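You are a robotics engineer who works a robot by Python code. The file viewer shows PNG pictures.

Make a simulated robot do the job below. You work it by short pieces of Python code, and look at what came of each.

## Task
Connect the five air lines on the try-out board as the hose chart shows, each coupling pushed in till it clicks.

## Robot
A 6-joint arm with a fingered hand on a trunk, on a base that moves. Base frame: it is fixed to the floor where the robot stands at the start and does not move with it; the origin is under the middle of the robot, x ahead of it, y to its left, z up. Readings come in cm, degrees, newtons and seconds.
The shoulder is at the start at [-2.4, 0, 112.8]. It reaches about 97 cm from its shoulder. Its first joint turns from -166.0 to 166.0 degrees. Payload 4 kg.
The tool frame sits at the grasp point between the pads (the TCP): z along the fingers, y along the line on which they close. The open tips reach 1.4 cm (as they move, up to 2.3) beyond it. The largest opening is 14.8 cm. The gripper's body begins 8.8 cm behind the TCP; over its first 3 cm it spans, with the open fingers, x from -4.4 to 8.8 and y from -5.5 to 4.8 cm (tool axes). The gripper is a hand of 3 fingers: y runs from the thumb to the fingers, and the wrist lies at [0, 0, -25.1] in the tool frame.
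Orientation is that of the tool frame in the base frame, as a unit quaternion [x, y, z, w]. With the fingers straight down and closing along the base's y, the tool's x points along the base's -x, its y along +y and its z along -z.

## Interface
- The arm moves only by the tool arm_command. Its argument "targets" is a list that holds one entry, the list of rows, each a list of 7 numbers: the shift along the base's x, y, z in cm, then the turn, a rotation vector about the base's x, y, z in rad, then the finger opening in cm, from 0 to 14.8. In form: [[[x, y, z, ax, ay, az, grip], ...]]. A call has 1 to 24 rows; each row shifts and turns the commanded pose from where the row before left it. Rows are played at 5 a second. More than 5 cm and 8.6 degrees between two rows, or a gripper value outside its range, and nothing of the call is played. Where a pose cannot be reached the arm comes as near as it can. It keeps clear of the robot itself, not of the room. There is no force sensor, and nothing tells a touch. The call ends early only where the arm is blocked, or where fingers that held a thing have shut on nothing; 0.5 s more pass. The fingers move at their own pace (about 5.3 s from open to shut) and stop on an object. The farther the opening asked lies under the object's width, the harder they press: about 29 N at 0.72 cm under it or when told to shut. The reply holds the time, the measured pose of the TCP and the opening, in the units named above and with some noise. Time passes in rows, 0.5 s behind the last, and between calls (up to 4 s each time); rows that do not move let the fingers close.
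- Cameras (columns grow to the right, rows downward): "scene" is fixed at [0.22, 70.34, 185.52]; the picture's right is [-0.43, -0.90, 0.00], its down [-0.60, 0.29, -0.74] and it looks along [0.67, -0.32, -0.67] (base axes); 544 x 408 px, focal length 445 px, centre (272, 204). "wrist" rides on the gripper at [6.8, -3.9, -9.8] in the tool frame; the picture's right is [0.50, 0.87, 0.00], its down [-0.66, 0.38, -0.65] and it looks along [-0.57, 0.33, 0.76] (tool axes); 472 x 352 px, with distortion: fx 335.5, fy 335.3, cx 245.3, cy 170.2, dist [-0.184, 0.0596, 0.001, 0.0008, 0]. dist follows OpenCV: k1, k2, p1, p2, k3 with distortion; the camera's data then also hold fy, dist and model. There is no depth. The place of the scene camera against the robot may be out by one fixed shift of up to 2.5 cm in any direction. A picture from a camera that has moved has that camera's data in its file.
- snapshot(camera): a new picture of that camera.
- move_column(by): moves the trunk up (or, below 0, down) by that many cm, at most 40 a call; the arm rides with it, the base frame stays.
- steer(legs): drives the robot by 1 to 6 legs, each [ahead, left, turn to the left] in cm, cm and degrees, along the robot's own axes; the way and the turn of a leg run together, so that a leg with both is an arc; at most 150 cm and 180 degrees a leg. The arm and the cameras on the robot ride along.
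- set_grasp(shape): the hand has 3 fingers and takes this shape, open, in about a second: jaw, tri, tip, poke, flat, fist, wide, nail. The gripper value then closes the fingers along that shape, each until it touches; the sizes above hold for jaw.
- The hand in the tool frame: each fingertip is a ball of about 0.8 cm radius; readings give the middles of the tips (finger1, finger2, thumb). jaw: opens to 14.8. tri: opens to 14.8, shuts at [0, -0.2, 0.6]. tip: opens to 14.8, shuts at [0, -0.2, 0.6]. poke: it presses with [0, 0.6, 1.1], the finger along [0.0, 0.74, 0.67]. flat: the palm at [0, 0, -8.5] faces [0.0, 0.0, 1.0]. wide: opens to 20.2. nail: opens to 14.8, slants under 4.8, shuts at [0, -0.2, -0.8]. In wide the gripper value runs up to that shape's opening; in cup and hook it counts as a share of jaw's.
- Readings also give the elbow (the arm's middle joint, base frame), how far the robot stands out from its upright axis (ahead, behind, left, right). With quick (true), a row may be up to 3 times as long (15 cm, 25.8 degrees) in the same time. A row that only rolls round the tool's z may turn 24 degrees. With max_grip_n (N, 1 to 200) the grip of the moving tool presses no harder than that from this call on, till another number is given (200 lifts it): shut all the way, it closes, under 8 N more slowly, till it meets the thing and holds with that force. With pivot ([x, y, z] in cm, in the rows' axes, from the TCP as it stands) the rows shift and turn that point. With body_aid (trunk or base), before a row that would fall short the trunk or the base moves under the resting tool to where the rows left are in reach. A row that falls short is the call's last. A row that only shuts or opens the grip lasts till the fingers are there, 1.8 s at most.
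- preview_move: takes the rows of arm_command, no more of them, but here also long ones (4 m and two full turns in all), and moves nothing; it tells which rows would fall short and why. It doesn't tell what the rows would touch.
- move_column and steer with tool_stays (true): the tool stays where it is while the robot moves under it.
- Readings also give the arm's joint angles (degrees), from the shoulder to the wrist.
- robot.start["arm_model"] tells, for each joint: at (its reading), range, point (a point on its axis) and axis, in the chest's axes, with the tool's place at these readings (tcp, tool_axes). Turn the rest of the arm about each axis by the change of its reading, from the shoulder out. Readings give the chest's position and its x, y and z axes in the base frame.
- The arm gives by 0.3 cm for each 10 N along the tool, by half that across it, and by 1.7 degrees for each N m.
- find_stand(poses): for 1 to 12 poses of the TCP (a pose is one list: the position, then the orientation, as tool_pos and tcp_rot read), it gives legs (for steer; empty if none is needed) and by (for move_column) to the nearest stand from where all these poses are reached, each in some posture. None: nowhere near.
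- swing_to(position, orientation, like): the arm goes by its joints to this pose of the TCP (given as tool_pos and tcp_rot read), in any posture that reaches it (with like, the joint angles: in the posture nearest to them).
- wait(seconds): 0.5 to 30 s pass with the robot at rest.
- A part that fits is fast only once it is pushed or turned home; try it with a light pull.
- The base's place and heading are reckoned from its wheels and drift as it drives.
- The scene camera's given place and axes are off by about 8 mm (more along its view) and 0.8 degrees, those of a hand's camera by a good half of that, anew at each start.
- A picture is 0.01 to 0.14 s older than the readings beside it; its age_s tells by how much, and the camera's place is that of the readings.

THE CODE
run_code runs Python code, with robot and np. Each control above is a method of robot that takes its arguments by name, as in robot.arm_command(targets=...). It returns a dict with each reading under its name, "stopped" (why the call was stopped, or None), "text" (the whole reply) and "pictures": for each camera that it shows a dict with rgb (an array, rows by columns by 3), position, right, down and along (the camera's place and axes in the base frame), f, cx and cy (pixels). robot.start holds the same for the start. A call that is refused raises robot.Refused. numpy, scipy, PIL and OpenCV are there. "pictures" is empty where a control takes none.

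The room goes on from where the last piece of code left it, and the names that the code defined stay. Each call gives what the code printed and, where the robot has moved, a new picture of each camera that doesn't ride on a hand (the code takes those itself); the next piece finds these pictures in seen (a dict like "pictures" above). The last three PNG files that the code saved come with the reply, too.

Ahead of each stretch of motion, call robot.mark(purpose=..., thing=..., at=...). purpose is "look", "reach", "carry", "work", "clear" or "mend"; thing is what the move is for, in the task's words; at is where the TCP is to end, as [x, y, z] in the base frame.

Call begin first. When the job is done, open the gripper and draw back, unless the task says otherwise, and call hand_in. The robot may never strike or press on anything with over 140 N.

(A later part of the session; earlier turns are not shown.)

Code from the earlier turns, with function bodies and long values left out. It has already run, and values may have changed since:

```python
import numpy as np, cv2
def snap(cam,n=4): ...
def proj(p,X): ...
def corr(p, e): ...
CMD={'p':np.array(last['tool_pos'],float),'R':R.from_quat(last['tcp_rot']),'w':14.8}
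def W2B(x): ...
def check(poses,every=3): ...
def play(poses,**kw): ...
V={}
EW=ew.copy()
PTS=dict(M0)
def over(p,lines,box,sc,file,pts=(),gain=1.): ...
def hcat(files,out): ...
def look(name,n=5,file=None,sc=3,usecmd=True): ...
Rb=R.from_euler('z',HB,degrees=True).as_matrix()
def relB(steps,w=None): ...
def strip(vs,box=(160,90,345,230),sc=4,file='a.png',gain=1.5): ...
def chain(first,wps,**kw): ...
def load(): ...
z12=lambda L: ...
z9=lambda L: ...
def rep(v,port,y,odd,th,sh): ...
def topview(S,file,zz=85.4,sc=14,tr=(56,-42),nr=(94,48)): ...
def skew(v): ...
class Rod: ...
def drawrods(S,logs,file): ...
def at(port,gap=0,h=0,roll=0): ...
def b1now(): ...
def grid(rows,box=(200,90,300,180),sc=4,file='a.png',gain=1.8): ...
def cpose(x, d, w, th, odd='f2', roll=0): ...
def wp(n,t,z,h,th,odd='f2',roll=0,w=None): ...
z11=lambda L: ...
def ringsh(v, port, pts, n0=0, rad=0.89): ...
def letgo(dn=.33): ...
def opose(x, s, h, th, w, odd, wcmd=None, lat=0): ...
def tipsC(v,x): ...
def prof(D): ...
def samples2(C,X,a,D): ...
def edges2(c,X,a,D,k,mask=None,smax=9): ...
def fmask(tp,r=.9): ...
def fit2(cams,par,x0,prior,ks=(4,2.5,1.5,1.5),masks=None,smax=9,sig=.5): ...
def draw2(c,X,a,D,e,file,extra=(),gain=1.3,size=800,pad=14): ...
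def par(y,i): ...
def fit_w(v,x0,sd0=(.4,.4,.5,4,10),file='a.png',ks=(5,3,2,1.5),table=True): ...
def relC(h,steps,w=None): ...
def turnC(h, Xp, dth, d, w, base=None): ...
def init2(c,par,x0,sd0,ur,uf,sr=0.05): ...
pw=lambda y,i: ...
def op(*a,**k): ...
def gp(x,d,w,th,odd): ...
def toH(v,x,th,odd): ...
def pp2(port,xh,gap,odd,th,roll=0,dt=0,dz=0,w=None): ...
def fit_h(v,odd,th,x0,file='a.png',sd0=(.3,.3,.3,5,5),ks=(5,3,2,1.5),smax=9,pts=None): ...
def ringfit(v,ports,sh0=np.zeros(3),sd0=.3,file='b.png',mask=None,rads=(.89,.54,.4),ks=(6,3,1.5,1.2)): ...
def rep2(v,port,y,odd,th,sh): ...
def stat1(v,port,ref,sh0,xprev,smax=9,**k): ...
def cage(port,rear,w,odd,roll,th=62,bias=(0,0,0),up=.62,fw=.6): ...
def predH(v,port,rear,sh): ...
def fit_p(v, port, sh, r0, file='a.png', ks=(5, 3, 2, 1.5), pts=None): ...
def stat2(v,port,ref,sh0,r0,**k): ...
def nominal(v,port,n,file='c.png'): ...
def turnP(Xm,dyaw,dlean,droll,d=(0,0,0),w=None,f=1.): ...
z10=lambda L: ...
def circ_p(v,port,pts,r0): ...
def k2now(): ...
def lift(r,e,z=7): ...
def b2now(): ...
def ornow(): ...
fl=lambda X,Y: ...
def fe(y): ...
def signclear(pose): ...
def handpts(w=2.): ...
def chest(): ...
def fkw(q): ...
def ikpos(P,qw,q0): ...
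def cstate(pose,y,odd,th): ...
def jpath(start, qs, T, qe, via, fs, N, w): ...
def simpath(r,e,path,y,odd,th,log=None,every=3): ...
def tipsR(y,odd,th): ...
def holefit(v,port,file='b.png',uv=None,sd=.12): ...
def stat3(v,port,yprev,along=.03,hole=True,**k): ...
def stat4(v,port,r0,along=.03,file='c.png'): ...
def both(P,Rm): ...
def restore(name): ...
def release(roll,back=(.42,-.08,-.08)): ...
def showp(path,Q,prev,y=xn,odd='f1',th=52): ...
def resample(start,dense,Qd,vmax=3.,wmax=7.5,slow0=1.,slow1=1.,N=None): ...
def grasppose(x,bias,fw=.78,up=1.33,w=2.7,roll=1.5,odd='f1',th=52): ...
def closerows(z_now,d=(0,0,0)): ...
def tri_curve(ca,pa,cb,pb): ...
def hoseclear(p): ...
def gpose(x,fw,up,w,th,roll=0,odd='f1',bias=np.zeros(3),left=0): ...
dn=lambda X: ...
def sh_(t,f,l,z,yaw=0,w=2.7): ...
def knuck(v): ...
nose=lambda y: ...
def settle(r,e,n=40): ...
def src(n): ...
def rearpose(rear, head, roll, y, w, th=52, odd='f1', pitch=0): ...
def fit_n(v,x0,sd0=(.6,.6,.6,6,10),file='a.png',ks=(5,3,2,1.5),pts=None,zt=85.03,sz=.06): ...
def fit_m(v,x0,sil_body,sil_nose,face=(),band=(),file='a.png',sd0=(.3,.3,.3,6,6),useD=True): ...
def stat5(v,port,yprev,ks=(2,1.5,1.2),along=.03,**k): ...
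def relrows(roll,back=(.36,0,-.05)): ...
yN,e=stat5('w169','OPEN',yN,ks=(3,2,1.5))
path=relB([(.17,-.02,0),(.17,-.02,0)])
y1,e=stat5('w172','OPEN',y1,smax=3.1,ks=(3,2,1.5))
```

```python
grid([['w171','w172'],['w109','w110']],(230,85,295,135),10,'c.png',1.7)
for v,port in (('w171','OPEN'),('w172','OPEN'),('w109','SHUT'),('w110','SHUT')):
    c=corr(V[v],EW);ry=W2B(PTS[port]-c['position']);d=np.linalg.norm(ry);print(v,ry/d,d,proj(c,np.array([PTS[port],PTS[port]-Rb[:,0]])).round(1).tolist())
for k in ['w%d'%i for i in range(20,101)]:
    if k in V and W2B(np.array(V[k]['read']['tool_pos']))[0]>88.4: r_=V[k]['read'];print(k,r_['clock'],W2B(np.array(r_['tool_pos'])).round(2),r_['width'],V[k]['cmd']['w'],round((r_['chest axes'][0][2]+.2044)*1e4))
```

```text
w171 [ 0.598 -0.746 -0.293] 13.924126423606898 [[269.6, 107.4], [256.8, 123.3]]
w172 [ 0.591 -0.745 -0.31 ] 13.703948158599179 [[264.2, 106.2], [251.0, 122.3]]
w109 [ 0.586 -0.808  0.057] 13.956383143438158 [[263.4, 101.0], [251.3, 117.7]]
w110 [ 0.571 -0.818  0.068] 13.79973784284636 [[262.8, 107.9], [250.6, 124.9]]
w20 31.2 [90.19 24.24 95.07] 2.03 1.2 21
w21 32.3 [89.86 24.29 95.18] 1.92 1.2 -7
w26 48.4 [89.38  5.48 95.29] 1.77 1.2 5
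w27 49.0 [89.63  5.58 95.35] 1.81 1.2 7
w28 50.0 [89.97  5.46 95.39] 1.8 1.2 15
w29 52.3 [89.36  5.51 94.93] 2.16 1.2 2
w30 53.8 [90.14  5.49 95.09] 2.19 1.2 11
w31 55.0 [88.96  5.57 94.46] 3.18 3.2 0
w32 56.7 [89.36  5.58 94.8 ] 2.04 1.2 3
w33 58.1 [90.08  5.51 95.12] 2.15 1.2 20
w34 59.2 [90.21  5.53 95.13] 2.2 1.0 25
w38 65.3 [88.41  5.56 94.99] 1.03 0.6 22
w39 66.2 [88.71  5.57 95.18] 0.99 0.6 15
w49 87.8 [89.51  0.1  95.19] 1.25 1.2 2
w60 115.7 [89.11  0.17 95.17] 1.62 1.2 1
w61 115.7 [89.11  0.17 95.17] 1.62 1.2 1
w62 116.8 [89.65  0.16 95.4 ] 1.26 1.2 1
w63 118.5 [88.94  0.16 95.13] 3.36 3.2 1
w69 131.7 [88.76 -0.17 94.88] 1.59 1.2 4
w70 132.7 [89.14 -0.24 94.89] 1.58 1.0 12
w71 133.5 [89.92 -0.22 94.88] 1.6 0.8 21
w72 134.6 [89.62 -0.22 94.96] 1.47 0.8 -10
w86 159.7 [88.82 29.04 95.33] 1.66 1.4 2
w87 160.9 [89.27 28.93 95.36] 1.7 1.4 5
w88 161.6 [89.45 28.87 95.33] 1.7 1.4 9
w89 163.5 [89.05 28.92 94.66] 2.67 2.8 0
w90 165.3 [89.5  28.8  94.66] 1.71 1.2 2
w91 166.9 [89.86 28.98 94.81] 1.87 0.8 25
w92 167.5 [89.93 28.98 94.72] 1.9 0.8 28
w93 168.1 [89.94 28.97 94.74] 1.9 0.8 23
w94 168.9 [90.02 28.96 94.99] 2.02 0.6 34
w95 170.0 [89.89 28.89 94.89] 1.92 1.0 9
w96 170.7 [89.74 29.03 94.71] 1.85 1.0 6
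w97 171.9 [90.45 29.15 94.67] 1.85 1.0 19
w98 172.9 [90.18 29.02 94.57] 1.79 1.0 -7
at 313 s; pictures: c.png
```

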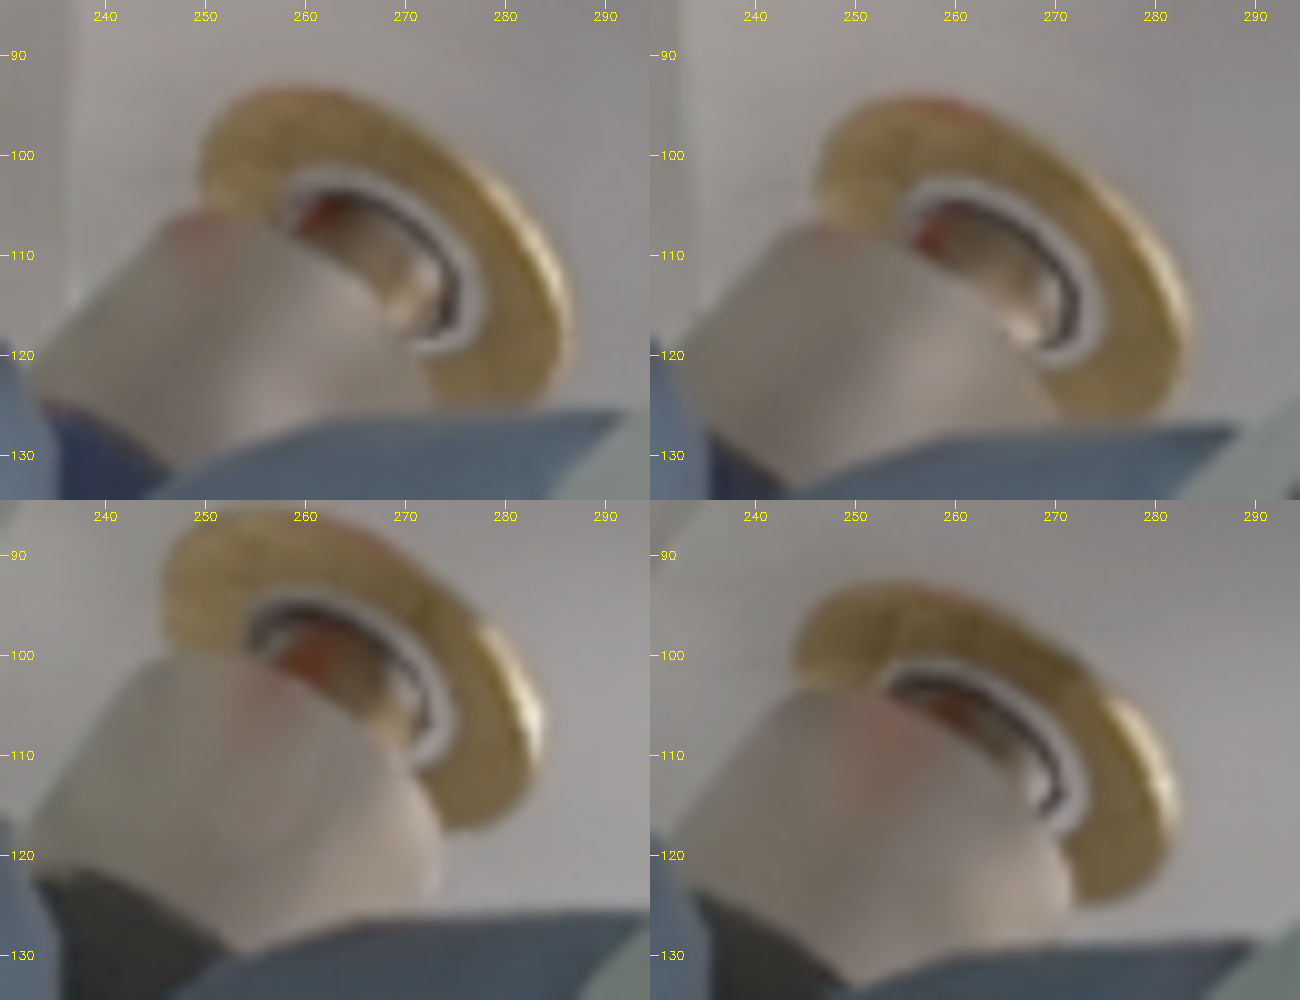

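```python
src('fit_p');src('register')
for v in ('w170','w172'):
    c=corr(V[v],EW);ry=W2B(PTS['OPEN']-c['position']);ry/=np.linalg.norm(ry)
    m=np.zeros((352,472),np.uint8);cv2.fillConvexPoly(m,np.array([[200,180],[243,102],[262,104],[275,115],[300,124],[300,200]],np.int32),1)
    s_=ringfit(v,['OPEN'],V[v]['sh'],sd0=.05,mask=m>0,rads=(.88,),ks=(3,2,1.5));s_=s_-(s_@ry-.0)*ry;V[v]['sh']=s_;print(s_)
    fit_p(v,'OPEN',s_,np.array([-4.0 if v=='w170' else -3.6,0,0]));nominal(v,'OPEN',-4. if v=='w170' else -3.6,v+'.bmp')
hcat(['w170.bmp','w172.bmp'],'c.png')
grid([['w88','w89','w31','w112']],(225,80,305,150),4,'b.png',1.7)
```

```text
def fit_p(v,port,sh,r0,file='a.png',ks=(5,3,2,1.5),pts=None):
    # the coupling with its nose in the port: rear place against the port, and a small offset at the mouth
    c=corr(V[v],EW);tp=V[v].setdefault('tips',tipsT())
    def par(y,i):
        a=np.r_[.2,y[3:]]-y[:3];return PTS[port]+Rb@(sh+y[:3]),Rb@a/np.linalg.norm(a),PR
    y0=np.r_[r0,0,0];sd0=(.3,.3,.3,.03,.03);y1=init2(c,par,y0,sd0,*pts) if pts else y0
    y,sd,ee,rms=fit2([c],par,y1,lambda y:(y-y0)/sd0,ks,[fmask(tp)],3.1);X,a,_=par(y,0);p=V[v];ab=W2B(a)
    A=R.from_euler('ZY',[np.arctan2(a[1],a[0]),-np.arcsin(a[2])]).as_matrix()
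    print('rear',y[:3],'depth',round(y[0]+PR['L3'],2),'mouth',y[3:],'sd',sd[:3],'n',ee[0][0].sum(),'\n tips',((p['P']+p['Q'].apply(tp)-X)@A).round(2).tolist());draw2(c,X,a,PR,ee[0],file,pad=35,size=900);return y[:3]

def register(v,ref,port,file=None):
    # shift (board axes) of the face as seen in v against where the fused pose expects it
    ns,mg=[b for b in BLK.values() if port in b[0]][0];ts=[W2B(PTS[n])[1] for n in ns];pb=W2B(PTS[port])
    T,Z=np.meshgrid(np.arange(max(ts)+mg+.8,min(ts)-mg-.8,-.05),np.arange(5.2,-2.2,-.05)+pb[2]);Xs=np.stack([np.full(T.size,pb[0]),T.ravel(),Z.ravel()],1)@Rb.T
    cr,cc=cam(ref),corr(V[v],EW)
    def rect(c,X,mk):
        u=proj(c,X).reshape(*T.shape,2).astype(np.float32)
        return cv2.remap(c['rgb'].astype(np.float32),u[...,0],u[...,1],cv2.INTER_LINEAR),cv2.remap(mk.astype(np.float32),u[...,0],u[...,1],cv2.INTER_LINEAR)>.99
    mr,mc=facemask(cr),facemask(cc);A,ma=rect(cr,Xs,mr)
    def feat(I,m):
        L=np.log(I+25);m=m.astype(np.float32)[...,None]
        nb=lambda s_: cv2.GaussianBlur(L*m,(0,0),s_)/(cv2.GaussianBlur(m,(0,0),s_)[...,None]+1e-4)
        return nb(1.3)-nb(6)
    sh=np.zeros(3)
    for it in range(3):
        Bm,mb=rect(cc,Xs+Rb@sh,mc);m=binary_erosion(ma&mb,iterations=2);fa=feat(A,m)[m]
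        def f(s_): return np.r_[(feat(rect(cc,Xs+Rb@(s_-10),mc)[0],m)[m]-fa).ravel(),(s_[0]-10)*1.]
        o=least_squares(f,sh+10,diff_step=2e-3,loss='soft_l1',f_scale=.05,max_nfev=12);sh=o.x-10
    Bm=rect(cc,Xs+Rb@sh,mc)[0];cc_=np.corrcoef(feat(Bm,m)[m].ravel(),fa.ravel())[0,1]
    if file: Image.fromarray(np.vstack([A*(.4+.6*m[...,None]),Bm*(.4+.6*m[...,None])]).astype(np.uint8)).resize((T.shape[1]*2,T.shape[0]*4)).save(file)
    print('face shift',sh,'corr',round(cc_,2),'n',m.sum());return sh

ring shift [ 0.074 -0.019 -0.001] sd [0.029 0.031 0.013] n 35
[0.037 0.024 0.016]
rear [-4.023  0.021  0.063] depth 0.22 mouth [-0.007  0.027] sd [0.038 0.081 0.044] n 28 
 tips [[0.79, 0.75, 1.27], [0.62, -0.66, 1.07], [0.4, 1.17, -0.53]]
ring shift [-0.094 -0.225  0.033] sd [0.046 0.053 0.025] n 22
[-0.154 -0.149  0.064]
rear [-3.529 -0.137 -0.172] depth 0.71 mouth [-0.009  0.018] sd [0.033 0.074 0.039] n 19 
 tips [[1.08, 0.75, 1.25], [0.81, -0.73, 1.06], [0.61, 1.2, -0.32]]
at 313 s; pictures: scene, a.png, c.png, b.png
```

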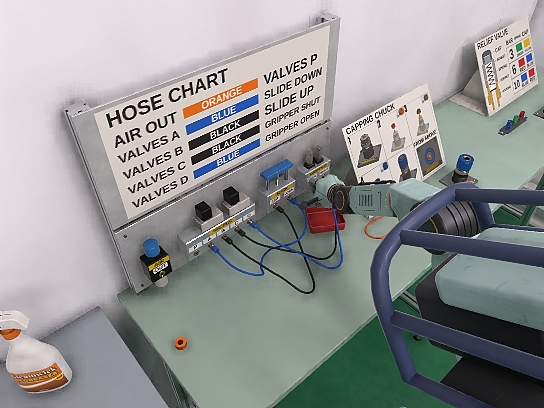

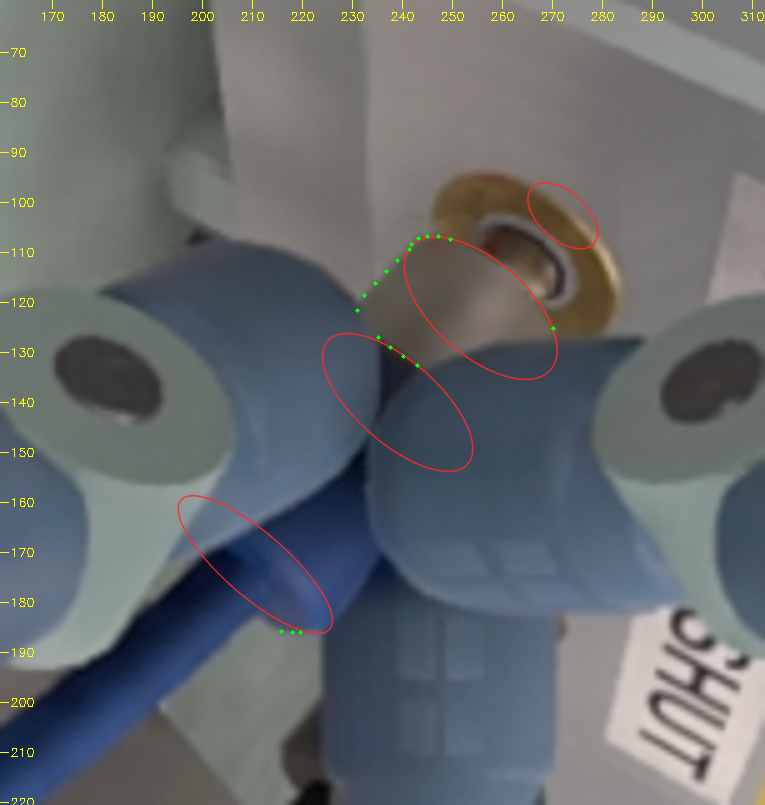

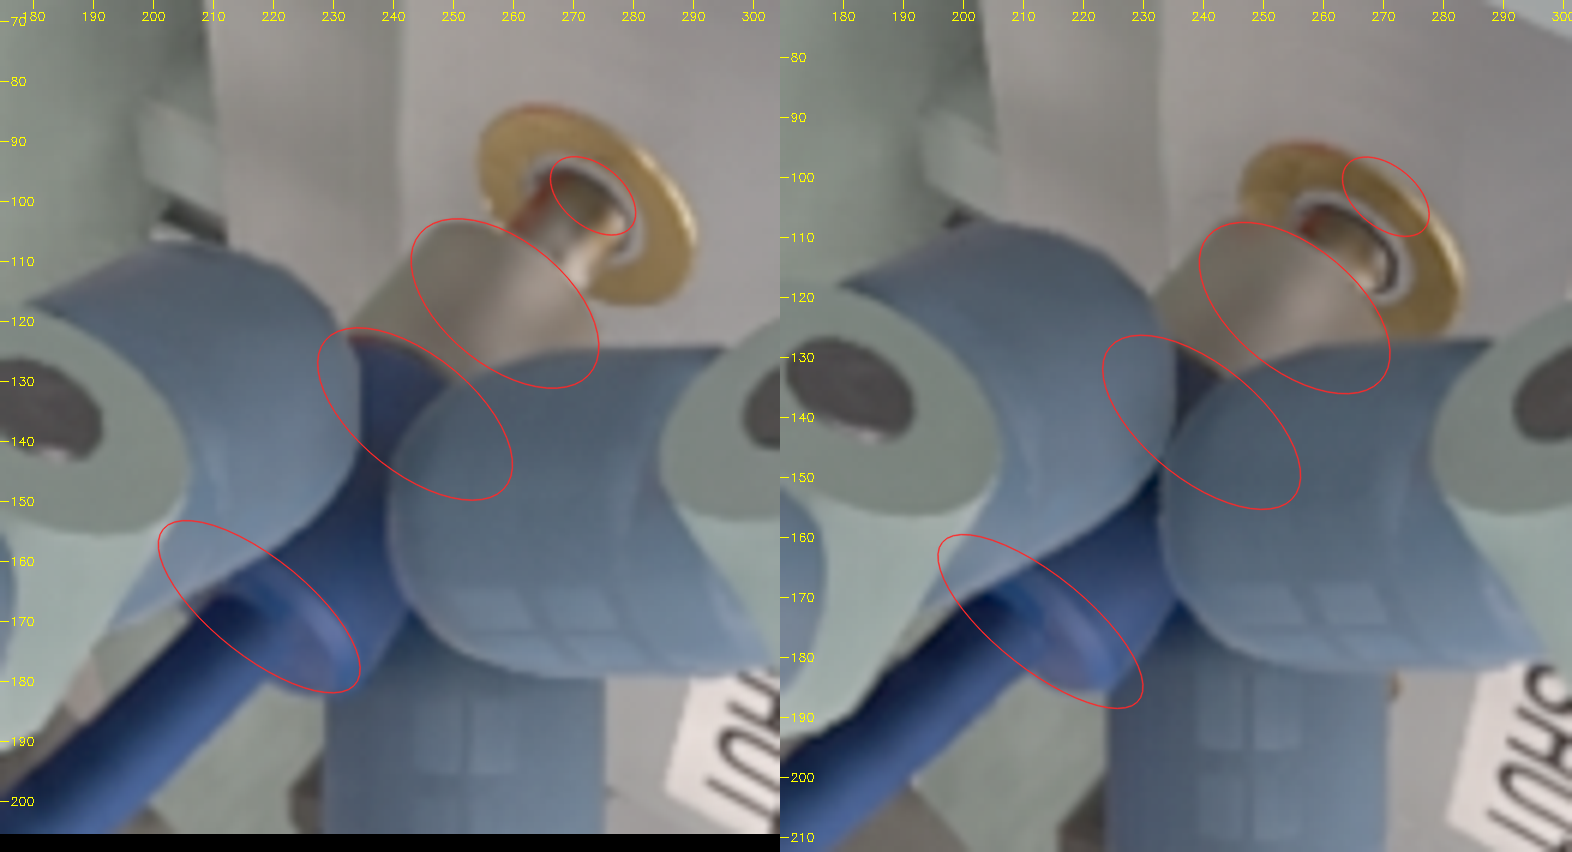

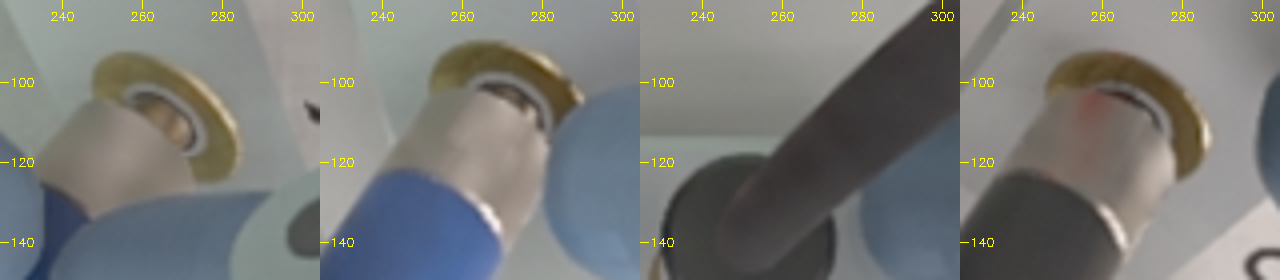

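```python
cpos,cax=chest()
p=CMD['p']+Rb@[-.6,.04,.14];first=[(CMD['p']+Rb@[-.35,.02,.08],CMD['R'],1.4),(p,CMD['R'],1.4),(p,CMD['R'],2.9)]
g=cage('OPEN',[-3.55,.08,-.1],2.9,'f1',-33,62,bias=np.array([.115,-.14,-.045]))
path=chain(first,[(g[0],g[1].as_matrix(),2.9)],vmax=.5,wmax=3.5);check(path,1);print(signclear(path[-1]))
robot.mark(purpose='work',thing='second blue air line coupling into GRIPPER OPEN',at=path[-1][0].round(1).tolist())
play(path)
rr=stat4('w173','OPEN',[-3.55,.08,-.1]);over(V['w173'],[],(0,0,472,352),3,'b.png',gain=1.3)
```

```text
0 tcp [89.8 -9.  95.1] cam [84.   1.5 98.7] wr [ 69.7  -1.2 107.8] q [ 16.  22.  97.  18. -10.   6.] e 0.0 dq 1
1 tcp [89.6 -9.  95.1] cam [83.8  1.5 98.8] wr [ 69.4  -1.2 107.9] q [ 16.  21.  98.  17. -10.   6.] e 0.0 dq 1
2 tcp [89.6 -9.  95.1] cam [83.8  1.5 98.8] wr [ 69.4  -1.2 107.9] q [ 16.  21.  98.  17. -10.   6.] e 0.0 dq 0
3 tcp [89.6 -9.  95.1] cam [83.6  1.4 98.6] wr [ 69.   -1.4 107.3] q [ 17.  21.  98.   9. -12.  15.] e 0.0 dq 9
4 tcp [89.5 -9.1 94.9] cam [83.1  1.2 98.2] wr [ 68.3  -2.  106.2] q [ 17.  22. 100.  -1. -16.  26.] e 0.0 dq 11
5 tcp [89.4 -9.2 94.7] cam [82.8  1.  97.9] wr [ 67.5  -2.5 105.1] q [ 18.  22. 102.  -6. -21.  32.] e 0.0 dq 6
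6 tcp [89.4 -9.2 94.6] cam [82.6  0.9 97.7] wr [ 67.2  -2.8 104.5] q [ 18.  23. 103.  -8. -23.  34.] e 0.0 dq 2
4.372980521547933
stopped None | t 315.1 pos [88.31, 15.03, 94.53] rot [0.702, 0.453, 0.459, 0.302] w 2.86 
 tips [[1.93, 1.09, 0.58], [-2.01, 1.13, 0.58], [0.04, -2.25, 0.63]] q [18.7, 22.2, 0.0, 103.1, -9.0, -23.6, 34.6]
 err(board) [-0.26 -0.   -0.05] [0.18 0.11 0.03]
face shift [ 0.012 -0.036  0.041] corr 0.57 n 7478
rear [-3.482 -0.221 -0.299] depth 0.76 mouth [0.007 0.028] sd [0.03  0.05  0.021] n 66 
 tips [[2.25, 1.38, 1.92], [0.29, -1.79, 0.69], [0.39, 1.5, -1.42]]
sh [-0.129 -0.165 -0.046] tcp-port [-2.926  0.439  0.398] actual-cmd [-0.091  0.161  0.023] load 0
at 315 s; pictures: scene, a.png, c.png, b.png
```

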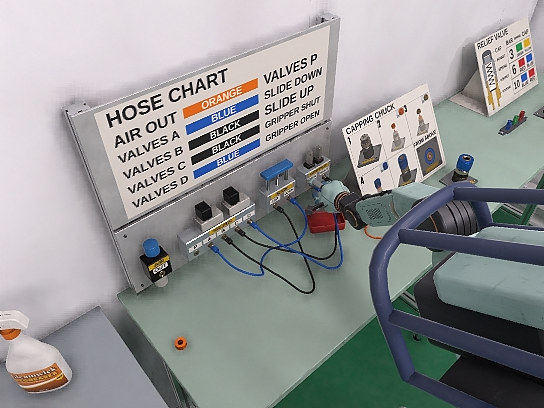

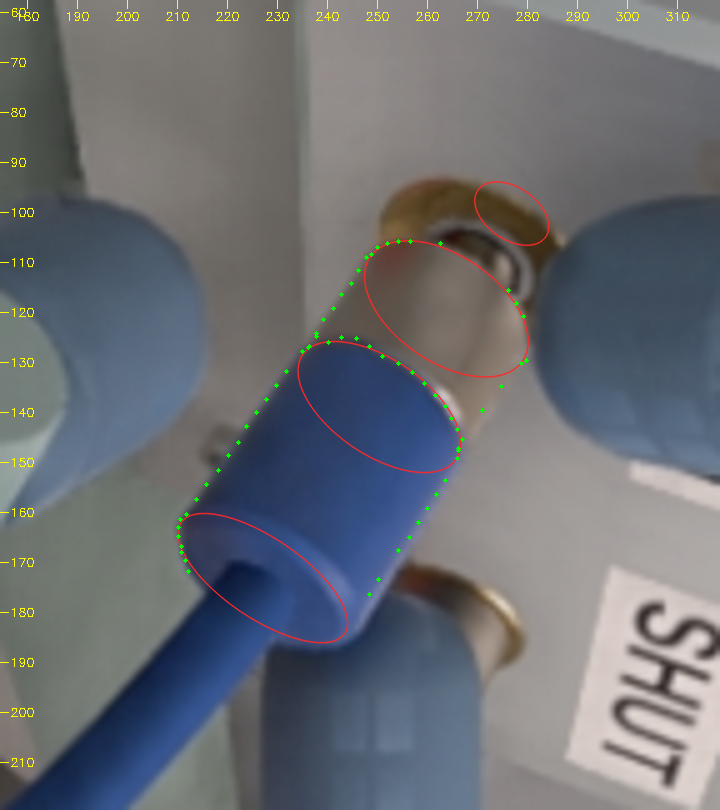

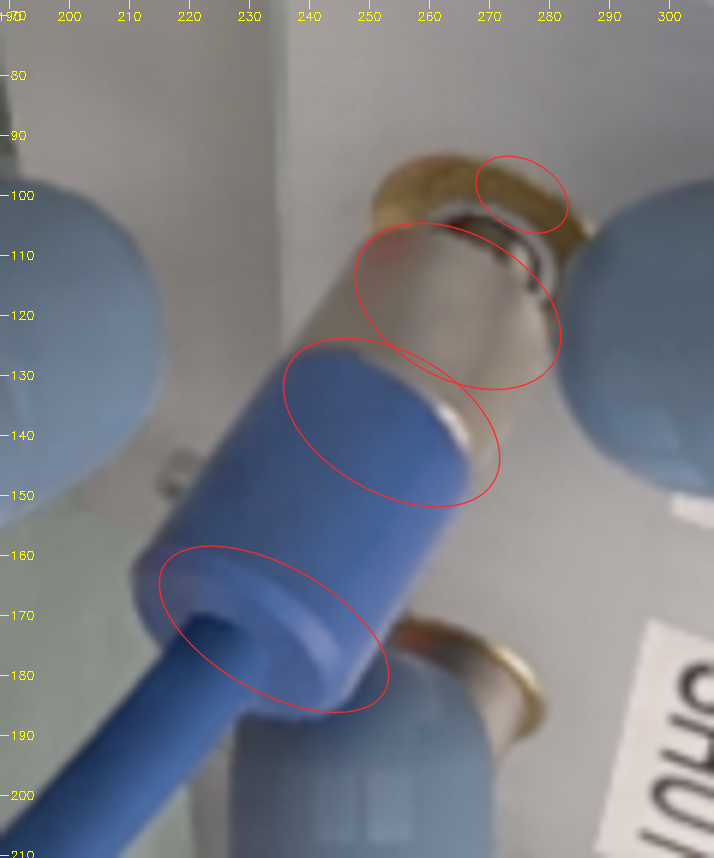

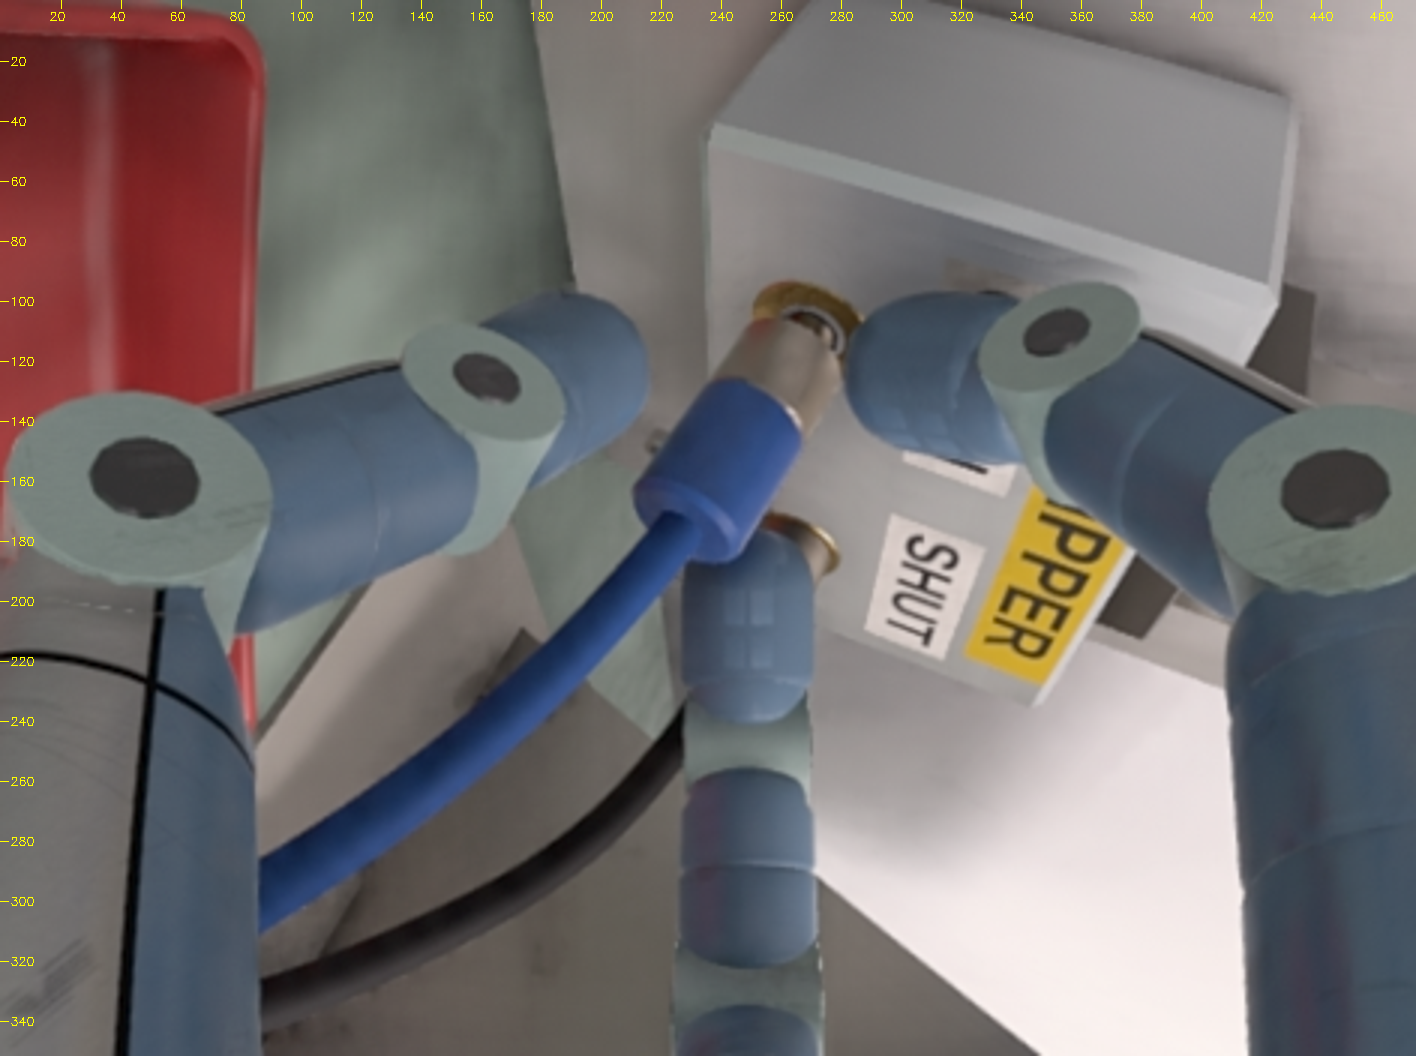

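```python
p=CMD['p']+Rb@[.14,-.11,.05]
play([(p,CMD['R'],2.3),(p,CMD['R'],1.2)],max_grip_n=12)
rr=stat4('w174','OPEN',[-3.5,-.05,-.05]);TH=62
y1=fit_h('w174','f1',62,np.array([-.7,.05,-.55,0,0]),ks=(4,2.5,1.5),smax=3.1,file='b.png');tipsR(y1,'f1',62);rep2('w174','OPEN',y1,'f1',62,V['w174']['sh'])
```

```text
stopped None | t 316.4 pos [88.64, 15.02, 94.66] rot [0.701, 0.454, 0.46, 0.302] w 1.72 
 tips [[1.03, 0.57, 0.37], [-1.07, 0.77, 0.49], [0.01, -1.45, 0.45]] q [18.8, 22.4, 0.0, 102.7, -9.4, -23.3, 34.9]
 err(board) [-0.08  0.01  0.03] [0.12 0.02 0.2 ]
face shift [0.126 0.048 0.   ] corr 0.87 n 8498
rear [-3.43  -0.195 -0.112] depth 0.81 mouth [-0.01   0.021] sd [0.045 0.078 0.04 ] n 28 
 tips [[1.52, 0.8, 1.29], [0.7, -0.94, 0.51], [0.64, 0.97, -0.88]]
sh [-0.025 -0.071 -0.083] tcp-port [-2.711  0.288  0.461] actual-cmd [-0.016  0.121  0.036] load 0
in hand [-0.716 -0.096 -0.748  1.172  3.501] sd [0.065 0.053 0.092 0.785 1.164] rms 0.68 n 29 
 tips [[1.52, -0.02, 1.52], [0.7, -1.06, -0.07], [0.64, 1.29, -0.21]] nose [ 3.515 -0.009 -0.489]
read tips in coupling [[1.69, 0.08, 1.51], [0.87, -1.12, -0.01], [0.8, 1.34, -0.14]] D [1.52 1.12 1.35]
nose [0.804 0.025 0.05 ] rear [-3.427 -0.2   -0.115] yaw,pitch [3.  2.2]
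at 316 s; pictures: scene, a.png, c.png, b.png
```

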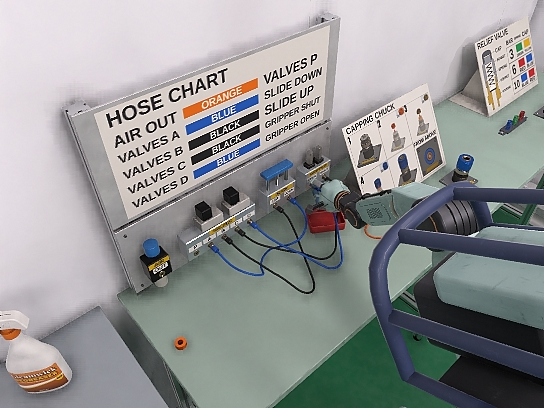

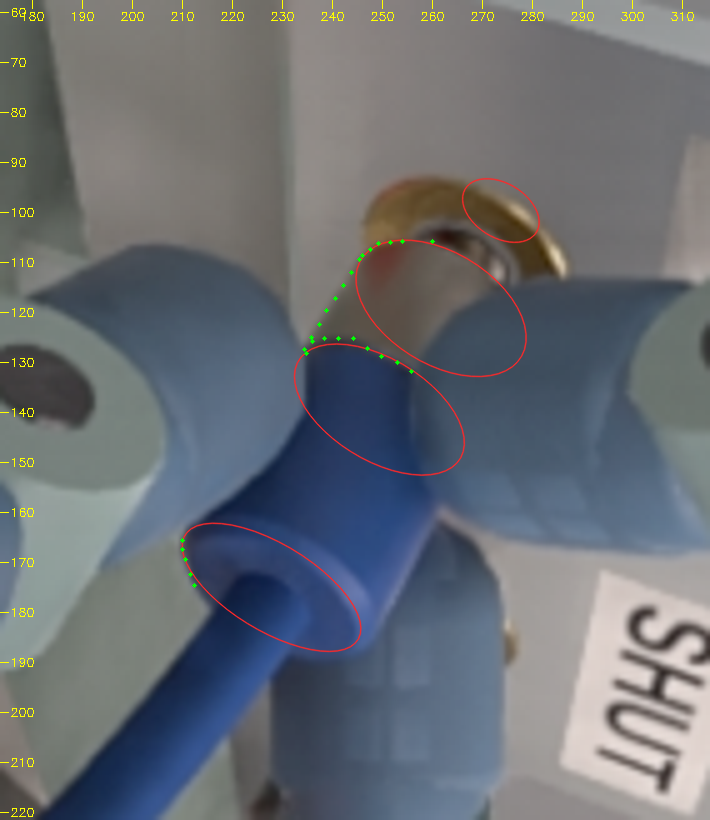

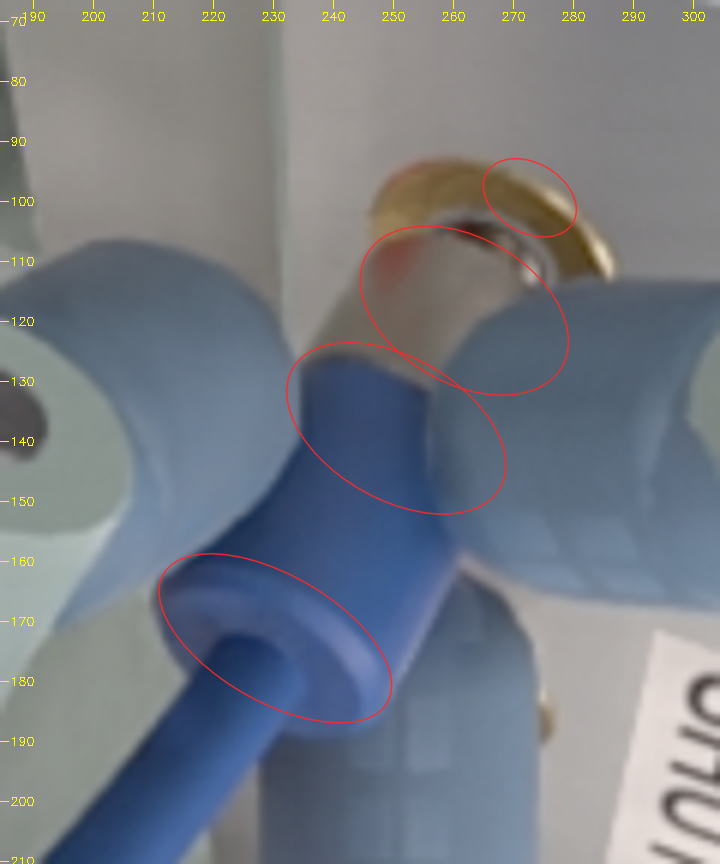

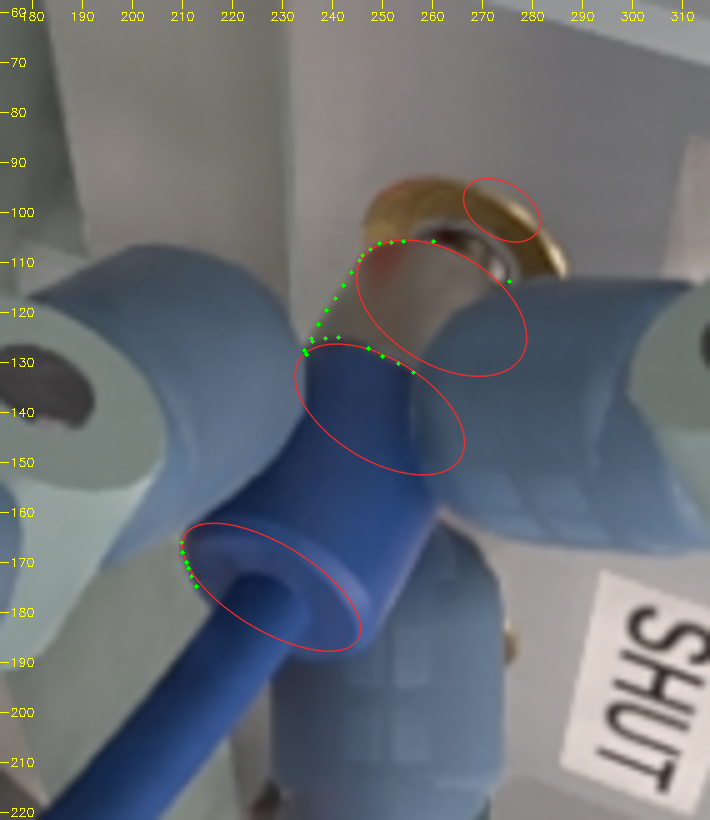

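```python
print([W2B(V[b]['cmd']['p']-V[a]['cmd']['p']).round(2) for a,b in (('w113','w114'),('w114','w115'),('w115','w116'),('w116','w117'))])
path=relB([(.2,0,-.03),(.2,-.01,-.05),(.2,-.01,-.06),(.2,-.01,-.06)])
play(path,max_grip_n=17)
rr=stat4('w175','OPEN',[-3.5,-.05,-.05]);nominal('w175','OPEN',-3.5)
```

```text
[array([ 0.79, -0.1 , -0.28]), array([ 0.6 , -0.07, -0.12]), array([-1.15,  0.29,  0.5 ]), array([-0.22,  0.04,  0.03])]
stopped None | t 317.5 pos [88.89, 15.14, 94.75] rot [0.701, 0.454, 0.46, 0.302] w 1.84 
 tips [[0.93, 0.52, 0.35], [-1.05, 0.59, 0.44], [0.01, -1.45, 0.45]] q [18.6, 23.0, 0.0, 101.7, -9.4, -23.0, 35.0]
 err(board) [-0.61  0.09  0.32] [0.12 0.02 0.2 ]
face shift [0.155 0.123 0.071] corr 0.75 n 7939
rear [-3.315 -0.149 -0.143] depth 0.92 mouth [-0.     0.011] sd [0.043 0.079 0.037] n 27 
 tips [[1.59, 0.73, 1.25], [0.72, -0.89, 0.58], [0.83, 0.95, -0.82]]
sh [ 0.021 -0.013 -0.018] tcp-port [-2.425  0.316  0.506] actual-cmd [-0.53   0.178  0.281] load 15
at 318 s; pictures: scene, a.png, c.png
```

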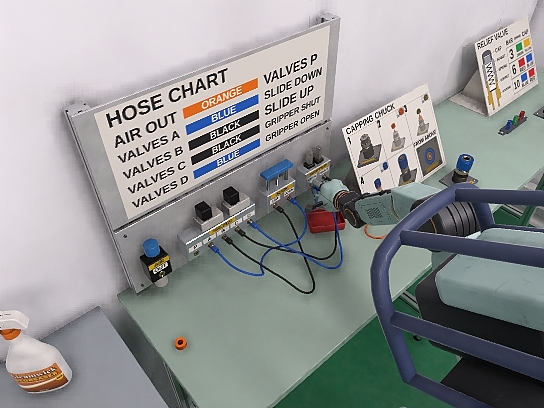

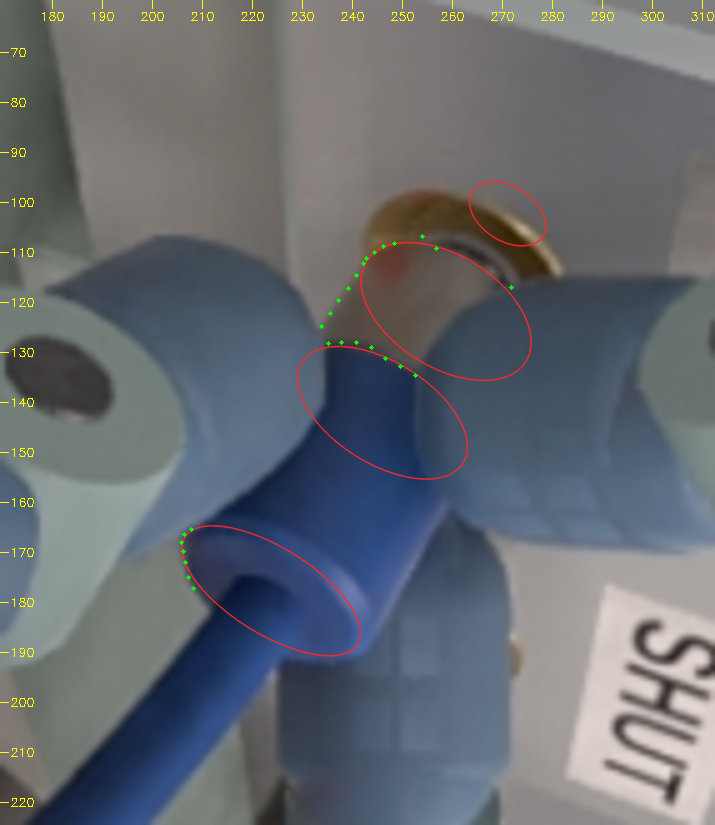

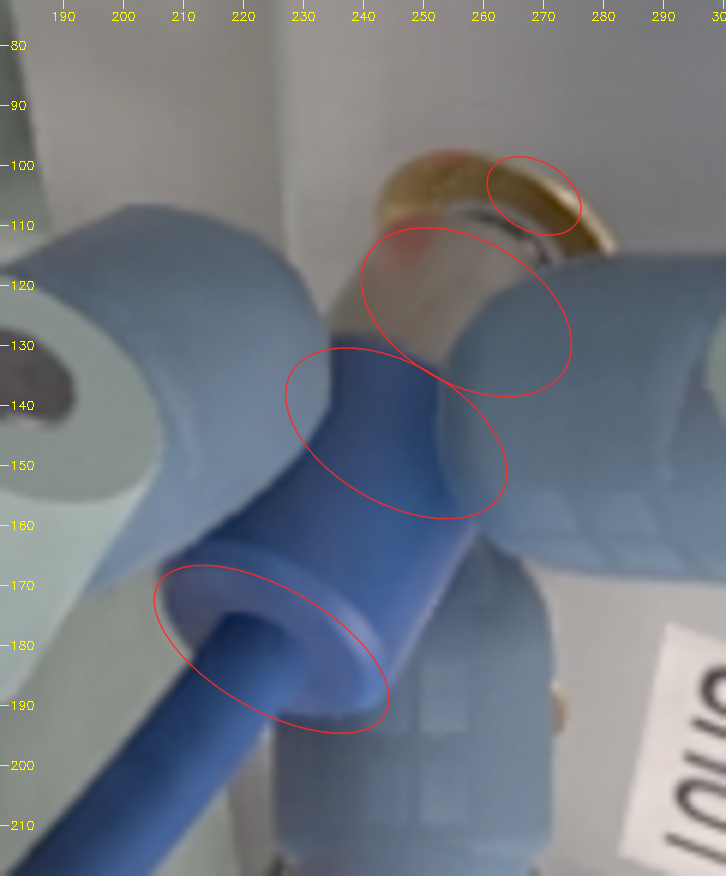

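```python
path=relB([(.17,-.01,-.03),(.17,-.01,-.03),(.17,-.01,-.02),(.17,-.01,-.02)])
play(path,max_grip_n=20)
rr=stat4('w176','OPEN',[-3.1,-.05,-.05]);nominal('w176','OPEN',-3.05);strip(['w175','w176','w114','w115'],(215,85,295,155),5,'b.png')
```

```text
stopped None | t 318.5 pos [89.22, 15.23, 94.68] rot [0.7, 0.453, 0.461, 0.304] w 1.83 
 tips [[0.93, 0.52, 0.35], [-1.05, 0.59, 0.44], [0.01, -1.45, 0.45]] q [18.4, 23.6, 0.0, 100.7, -8.9, -22.7, 34.6]
 err(board) [-0.95  0.13  0.35] [-0.04 -0.22  0.1 ]
face shift [0.025 0.12  0.038] corr 0.48 n 5746
rear [-2.935 -0.076 -0.124] depth 1.3 mouth [-0.005  0.016] sd [0.04  0.077 0.036] n 25 
 tips [[1.56, 0.8, 1.26], [0.8, -0.97, 0.59], [0.81, 1.0, -0.82]]
sh [-0.086 -0.043 -0.06 ] tcp-port [-2.004  0.349  0.53 ] actual-cmd [-0.789  0.251  0.405] load 22
at 319 s; pictures: scene, a.png, c.png, b.png
```

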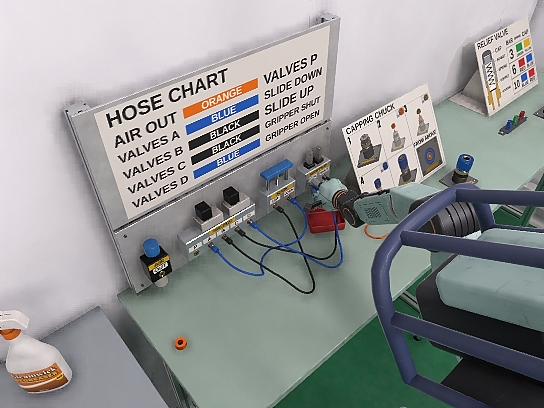

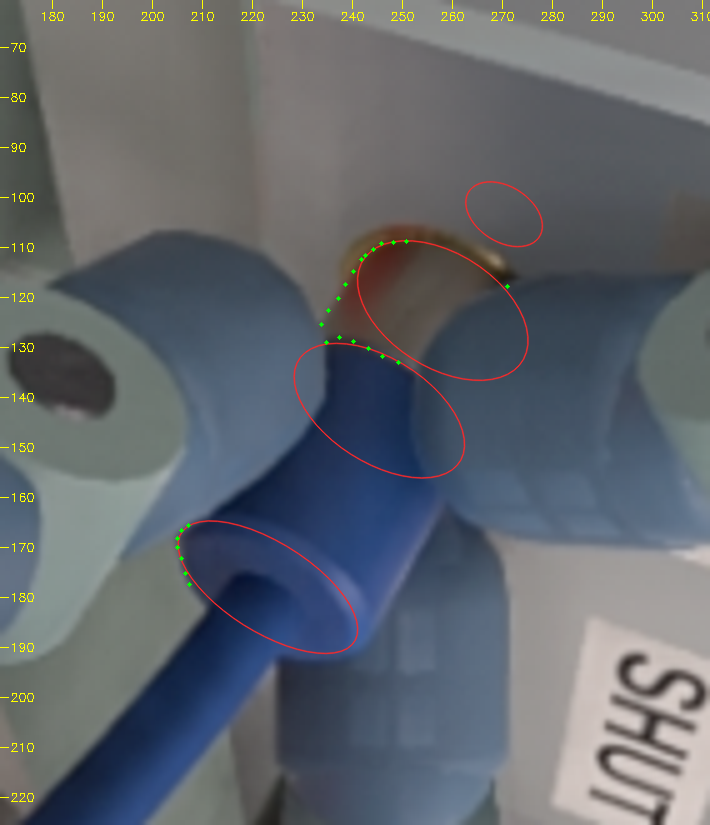

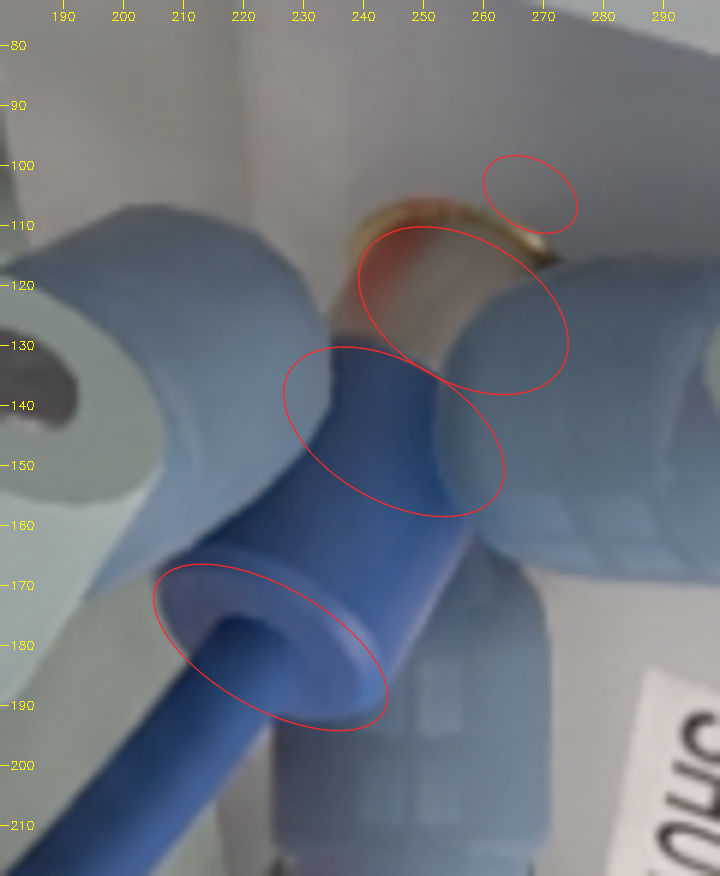

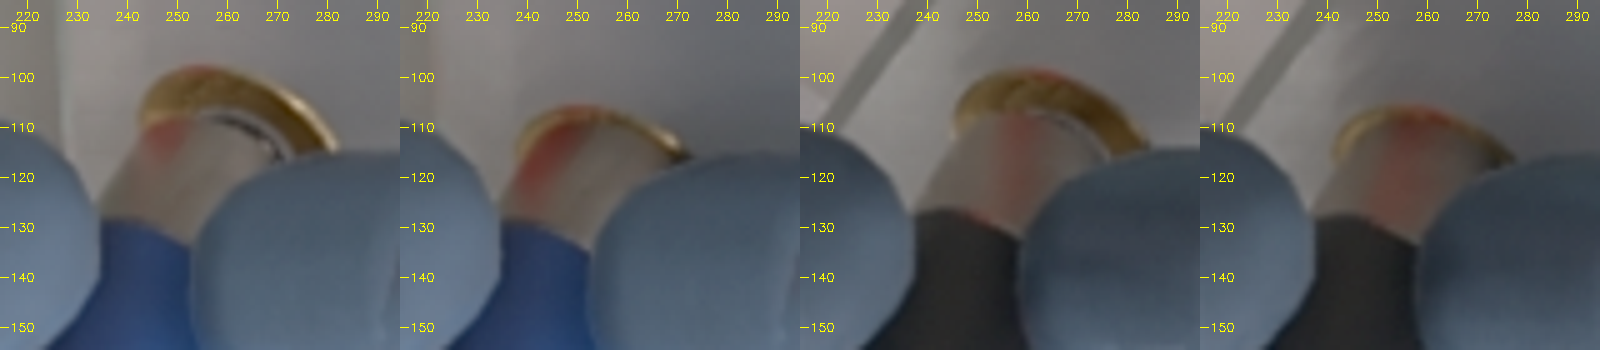

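```python
path=relB([(-.35,.04,.12),(-.35,.04,.12),(-.3,.03,.1),(-.2,.02,.07),(-.18,.02,.05)])
robot.mark(purpose='work',thing='light pull on the coupling in GRIPPER OPEN',at=path[-1][0].round(1).tolist())
play(path);look('w177',usecmd=False);print(load());strip(['w176','w177'],(215,85,295,155),6,'b.png')
S=snap('scene',6);topview(S,'a.png');over(V['w147'],[],(0,0,472,352),3,'c.png',gain=1.3)
```

```text
stopped None | t 319.9 pos [89.11, 15.2, 94.75] rot [0.7, 0.454, 0.461, 0.302] w 1.67 
 tips [[0.86, 0.4, 0.32], [-1.17, 0.7, 0.48], [0.01, -1.45, 0.45]] q [18.6, 22.7, 0.0, 101.8, -9.4, -23.1, 35.0]
 err(board) [ 0.32 -0.02 -0.04] [ 0.1  -0.11  0.28]
-9
at 320 s; pictures: scene, b.png, a.png, c.png
```

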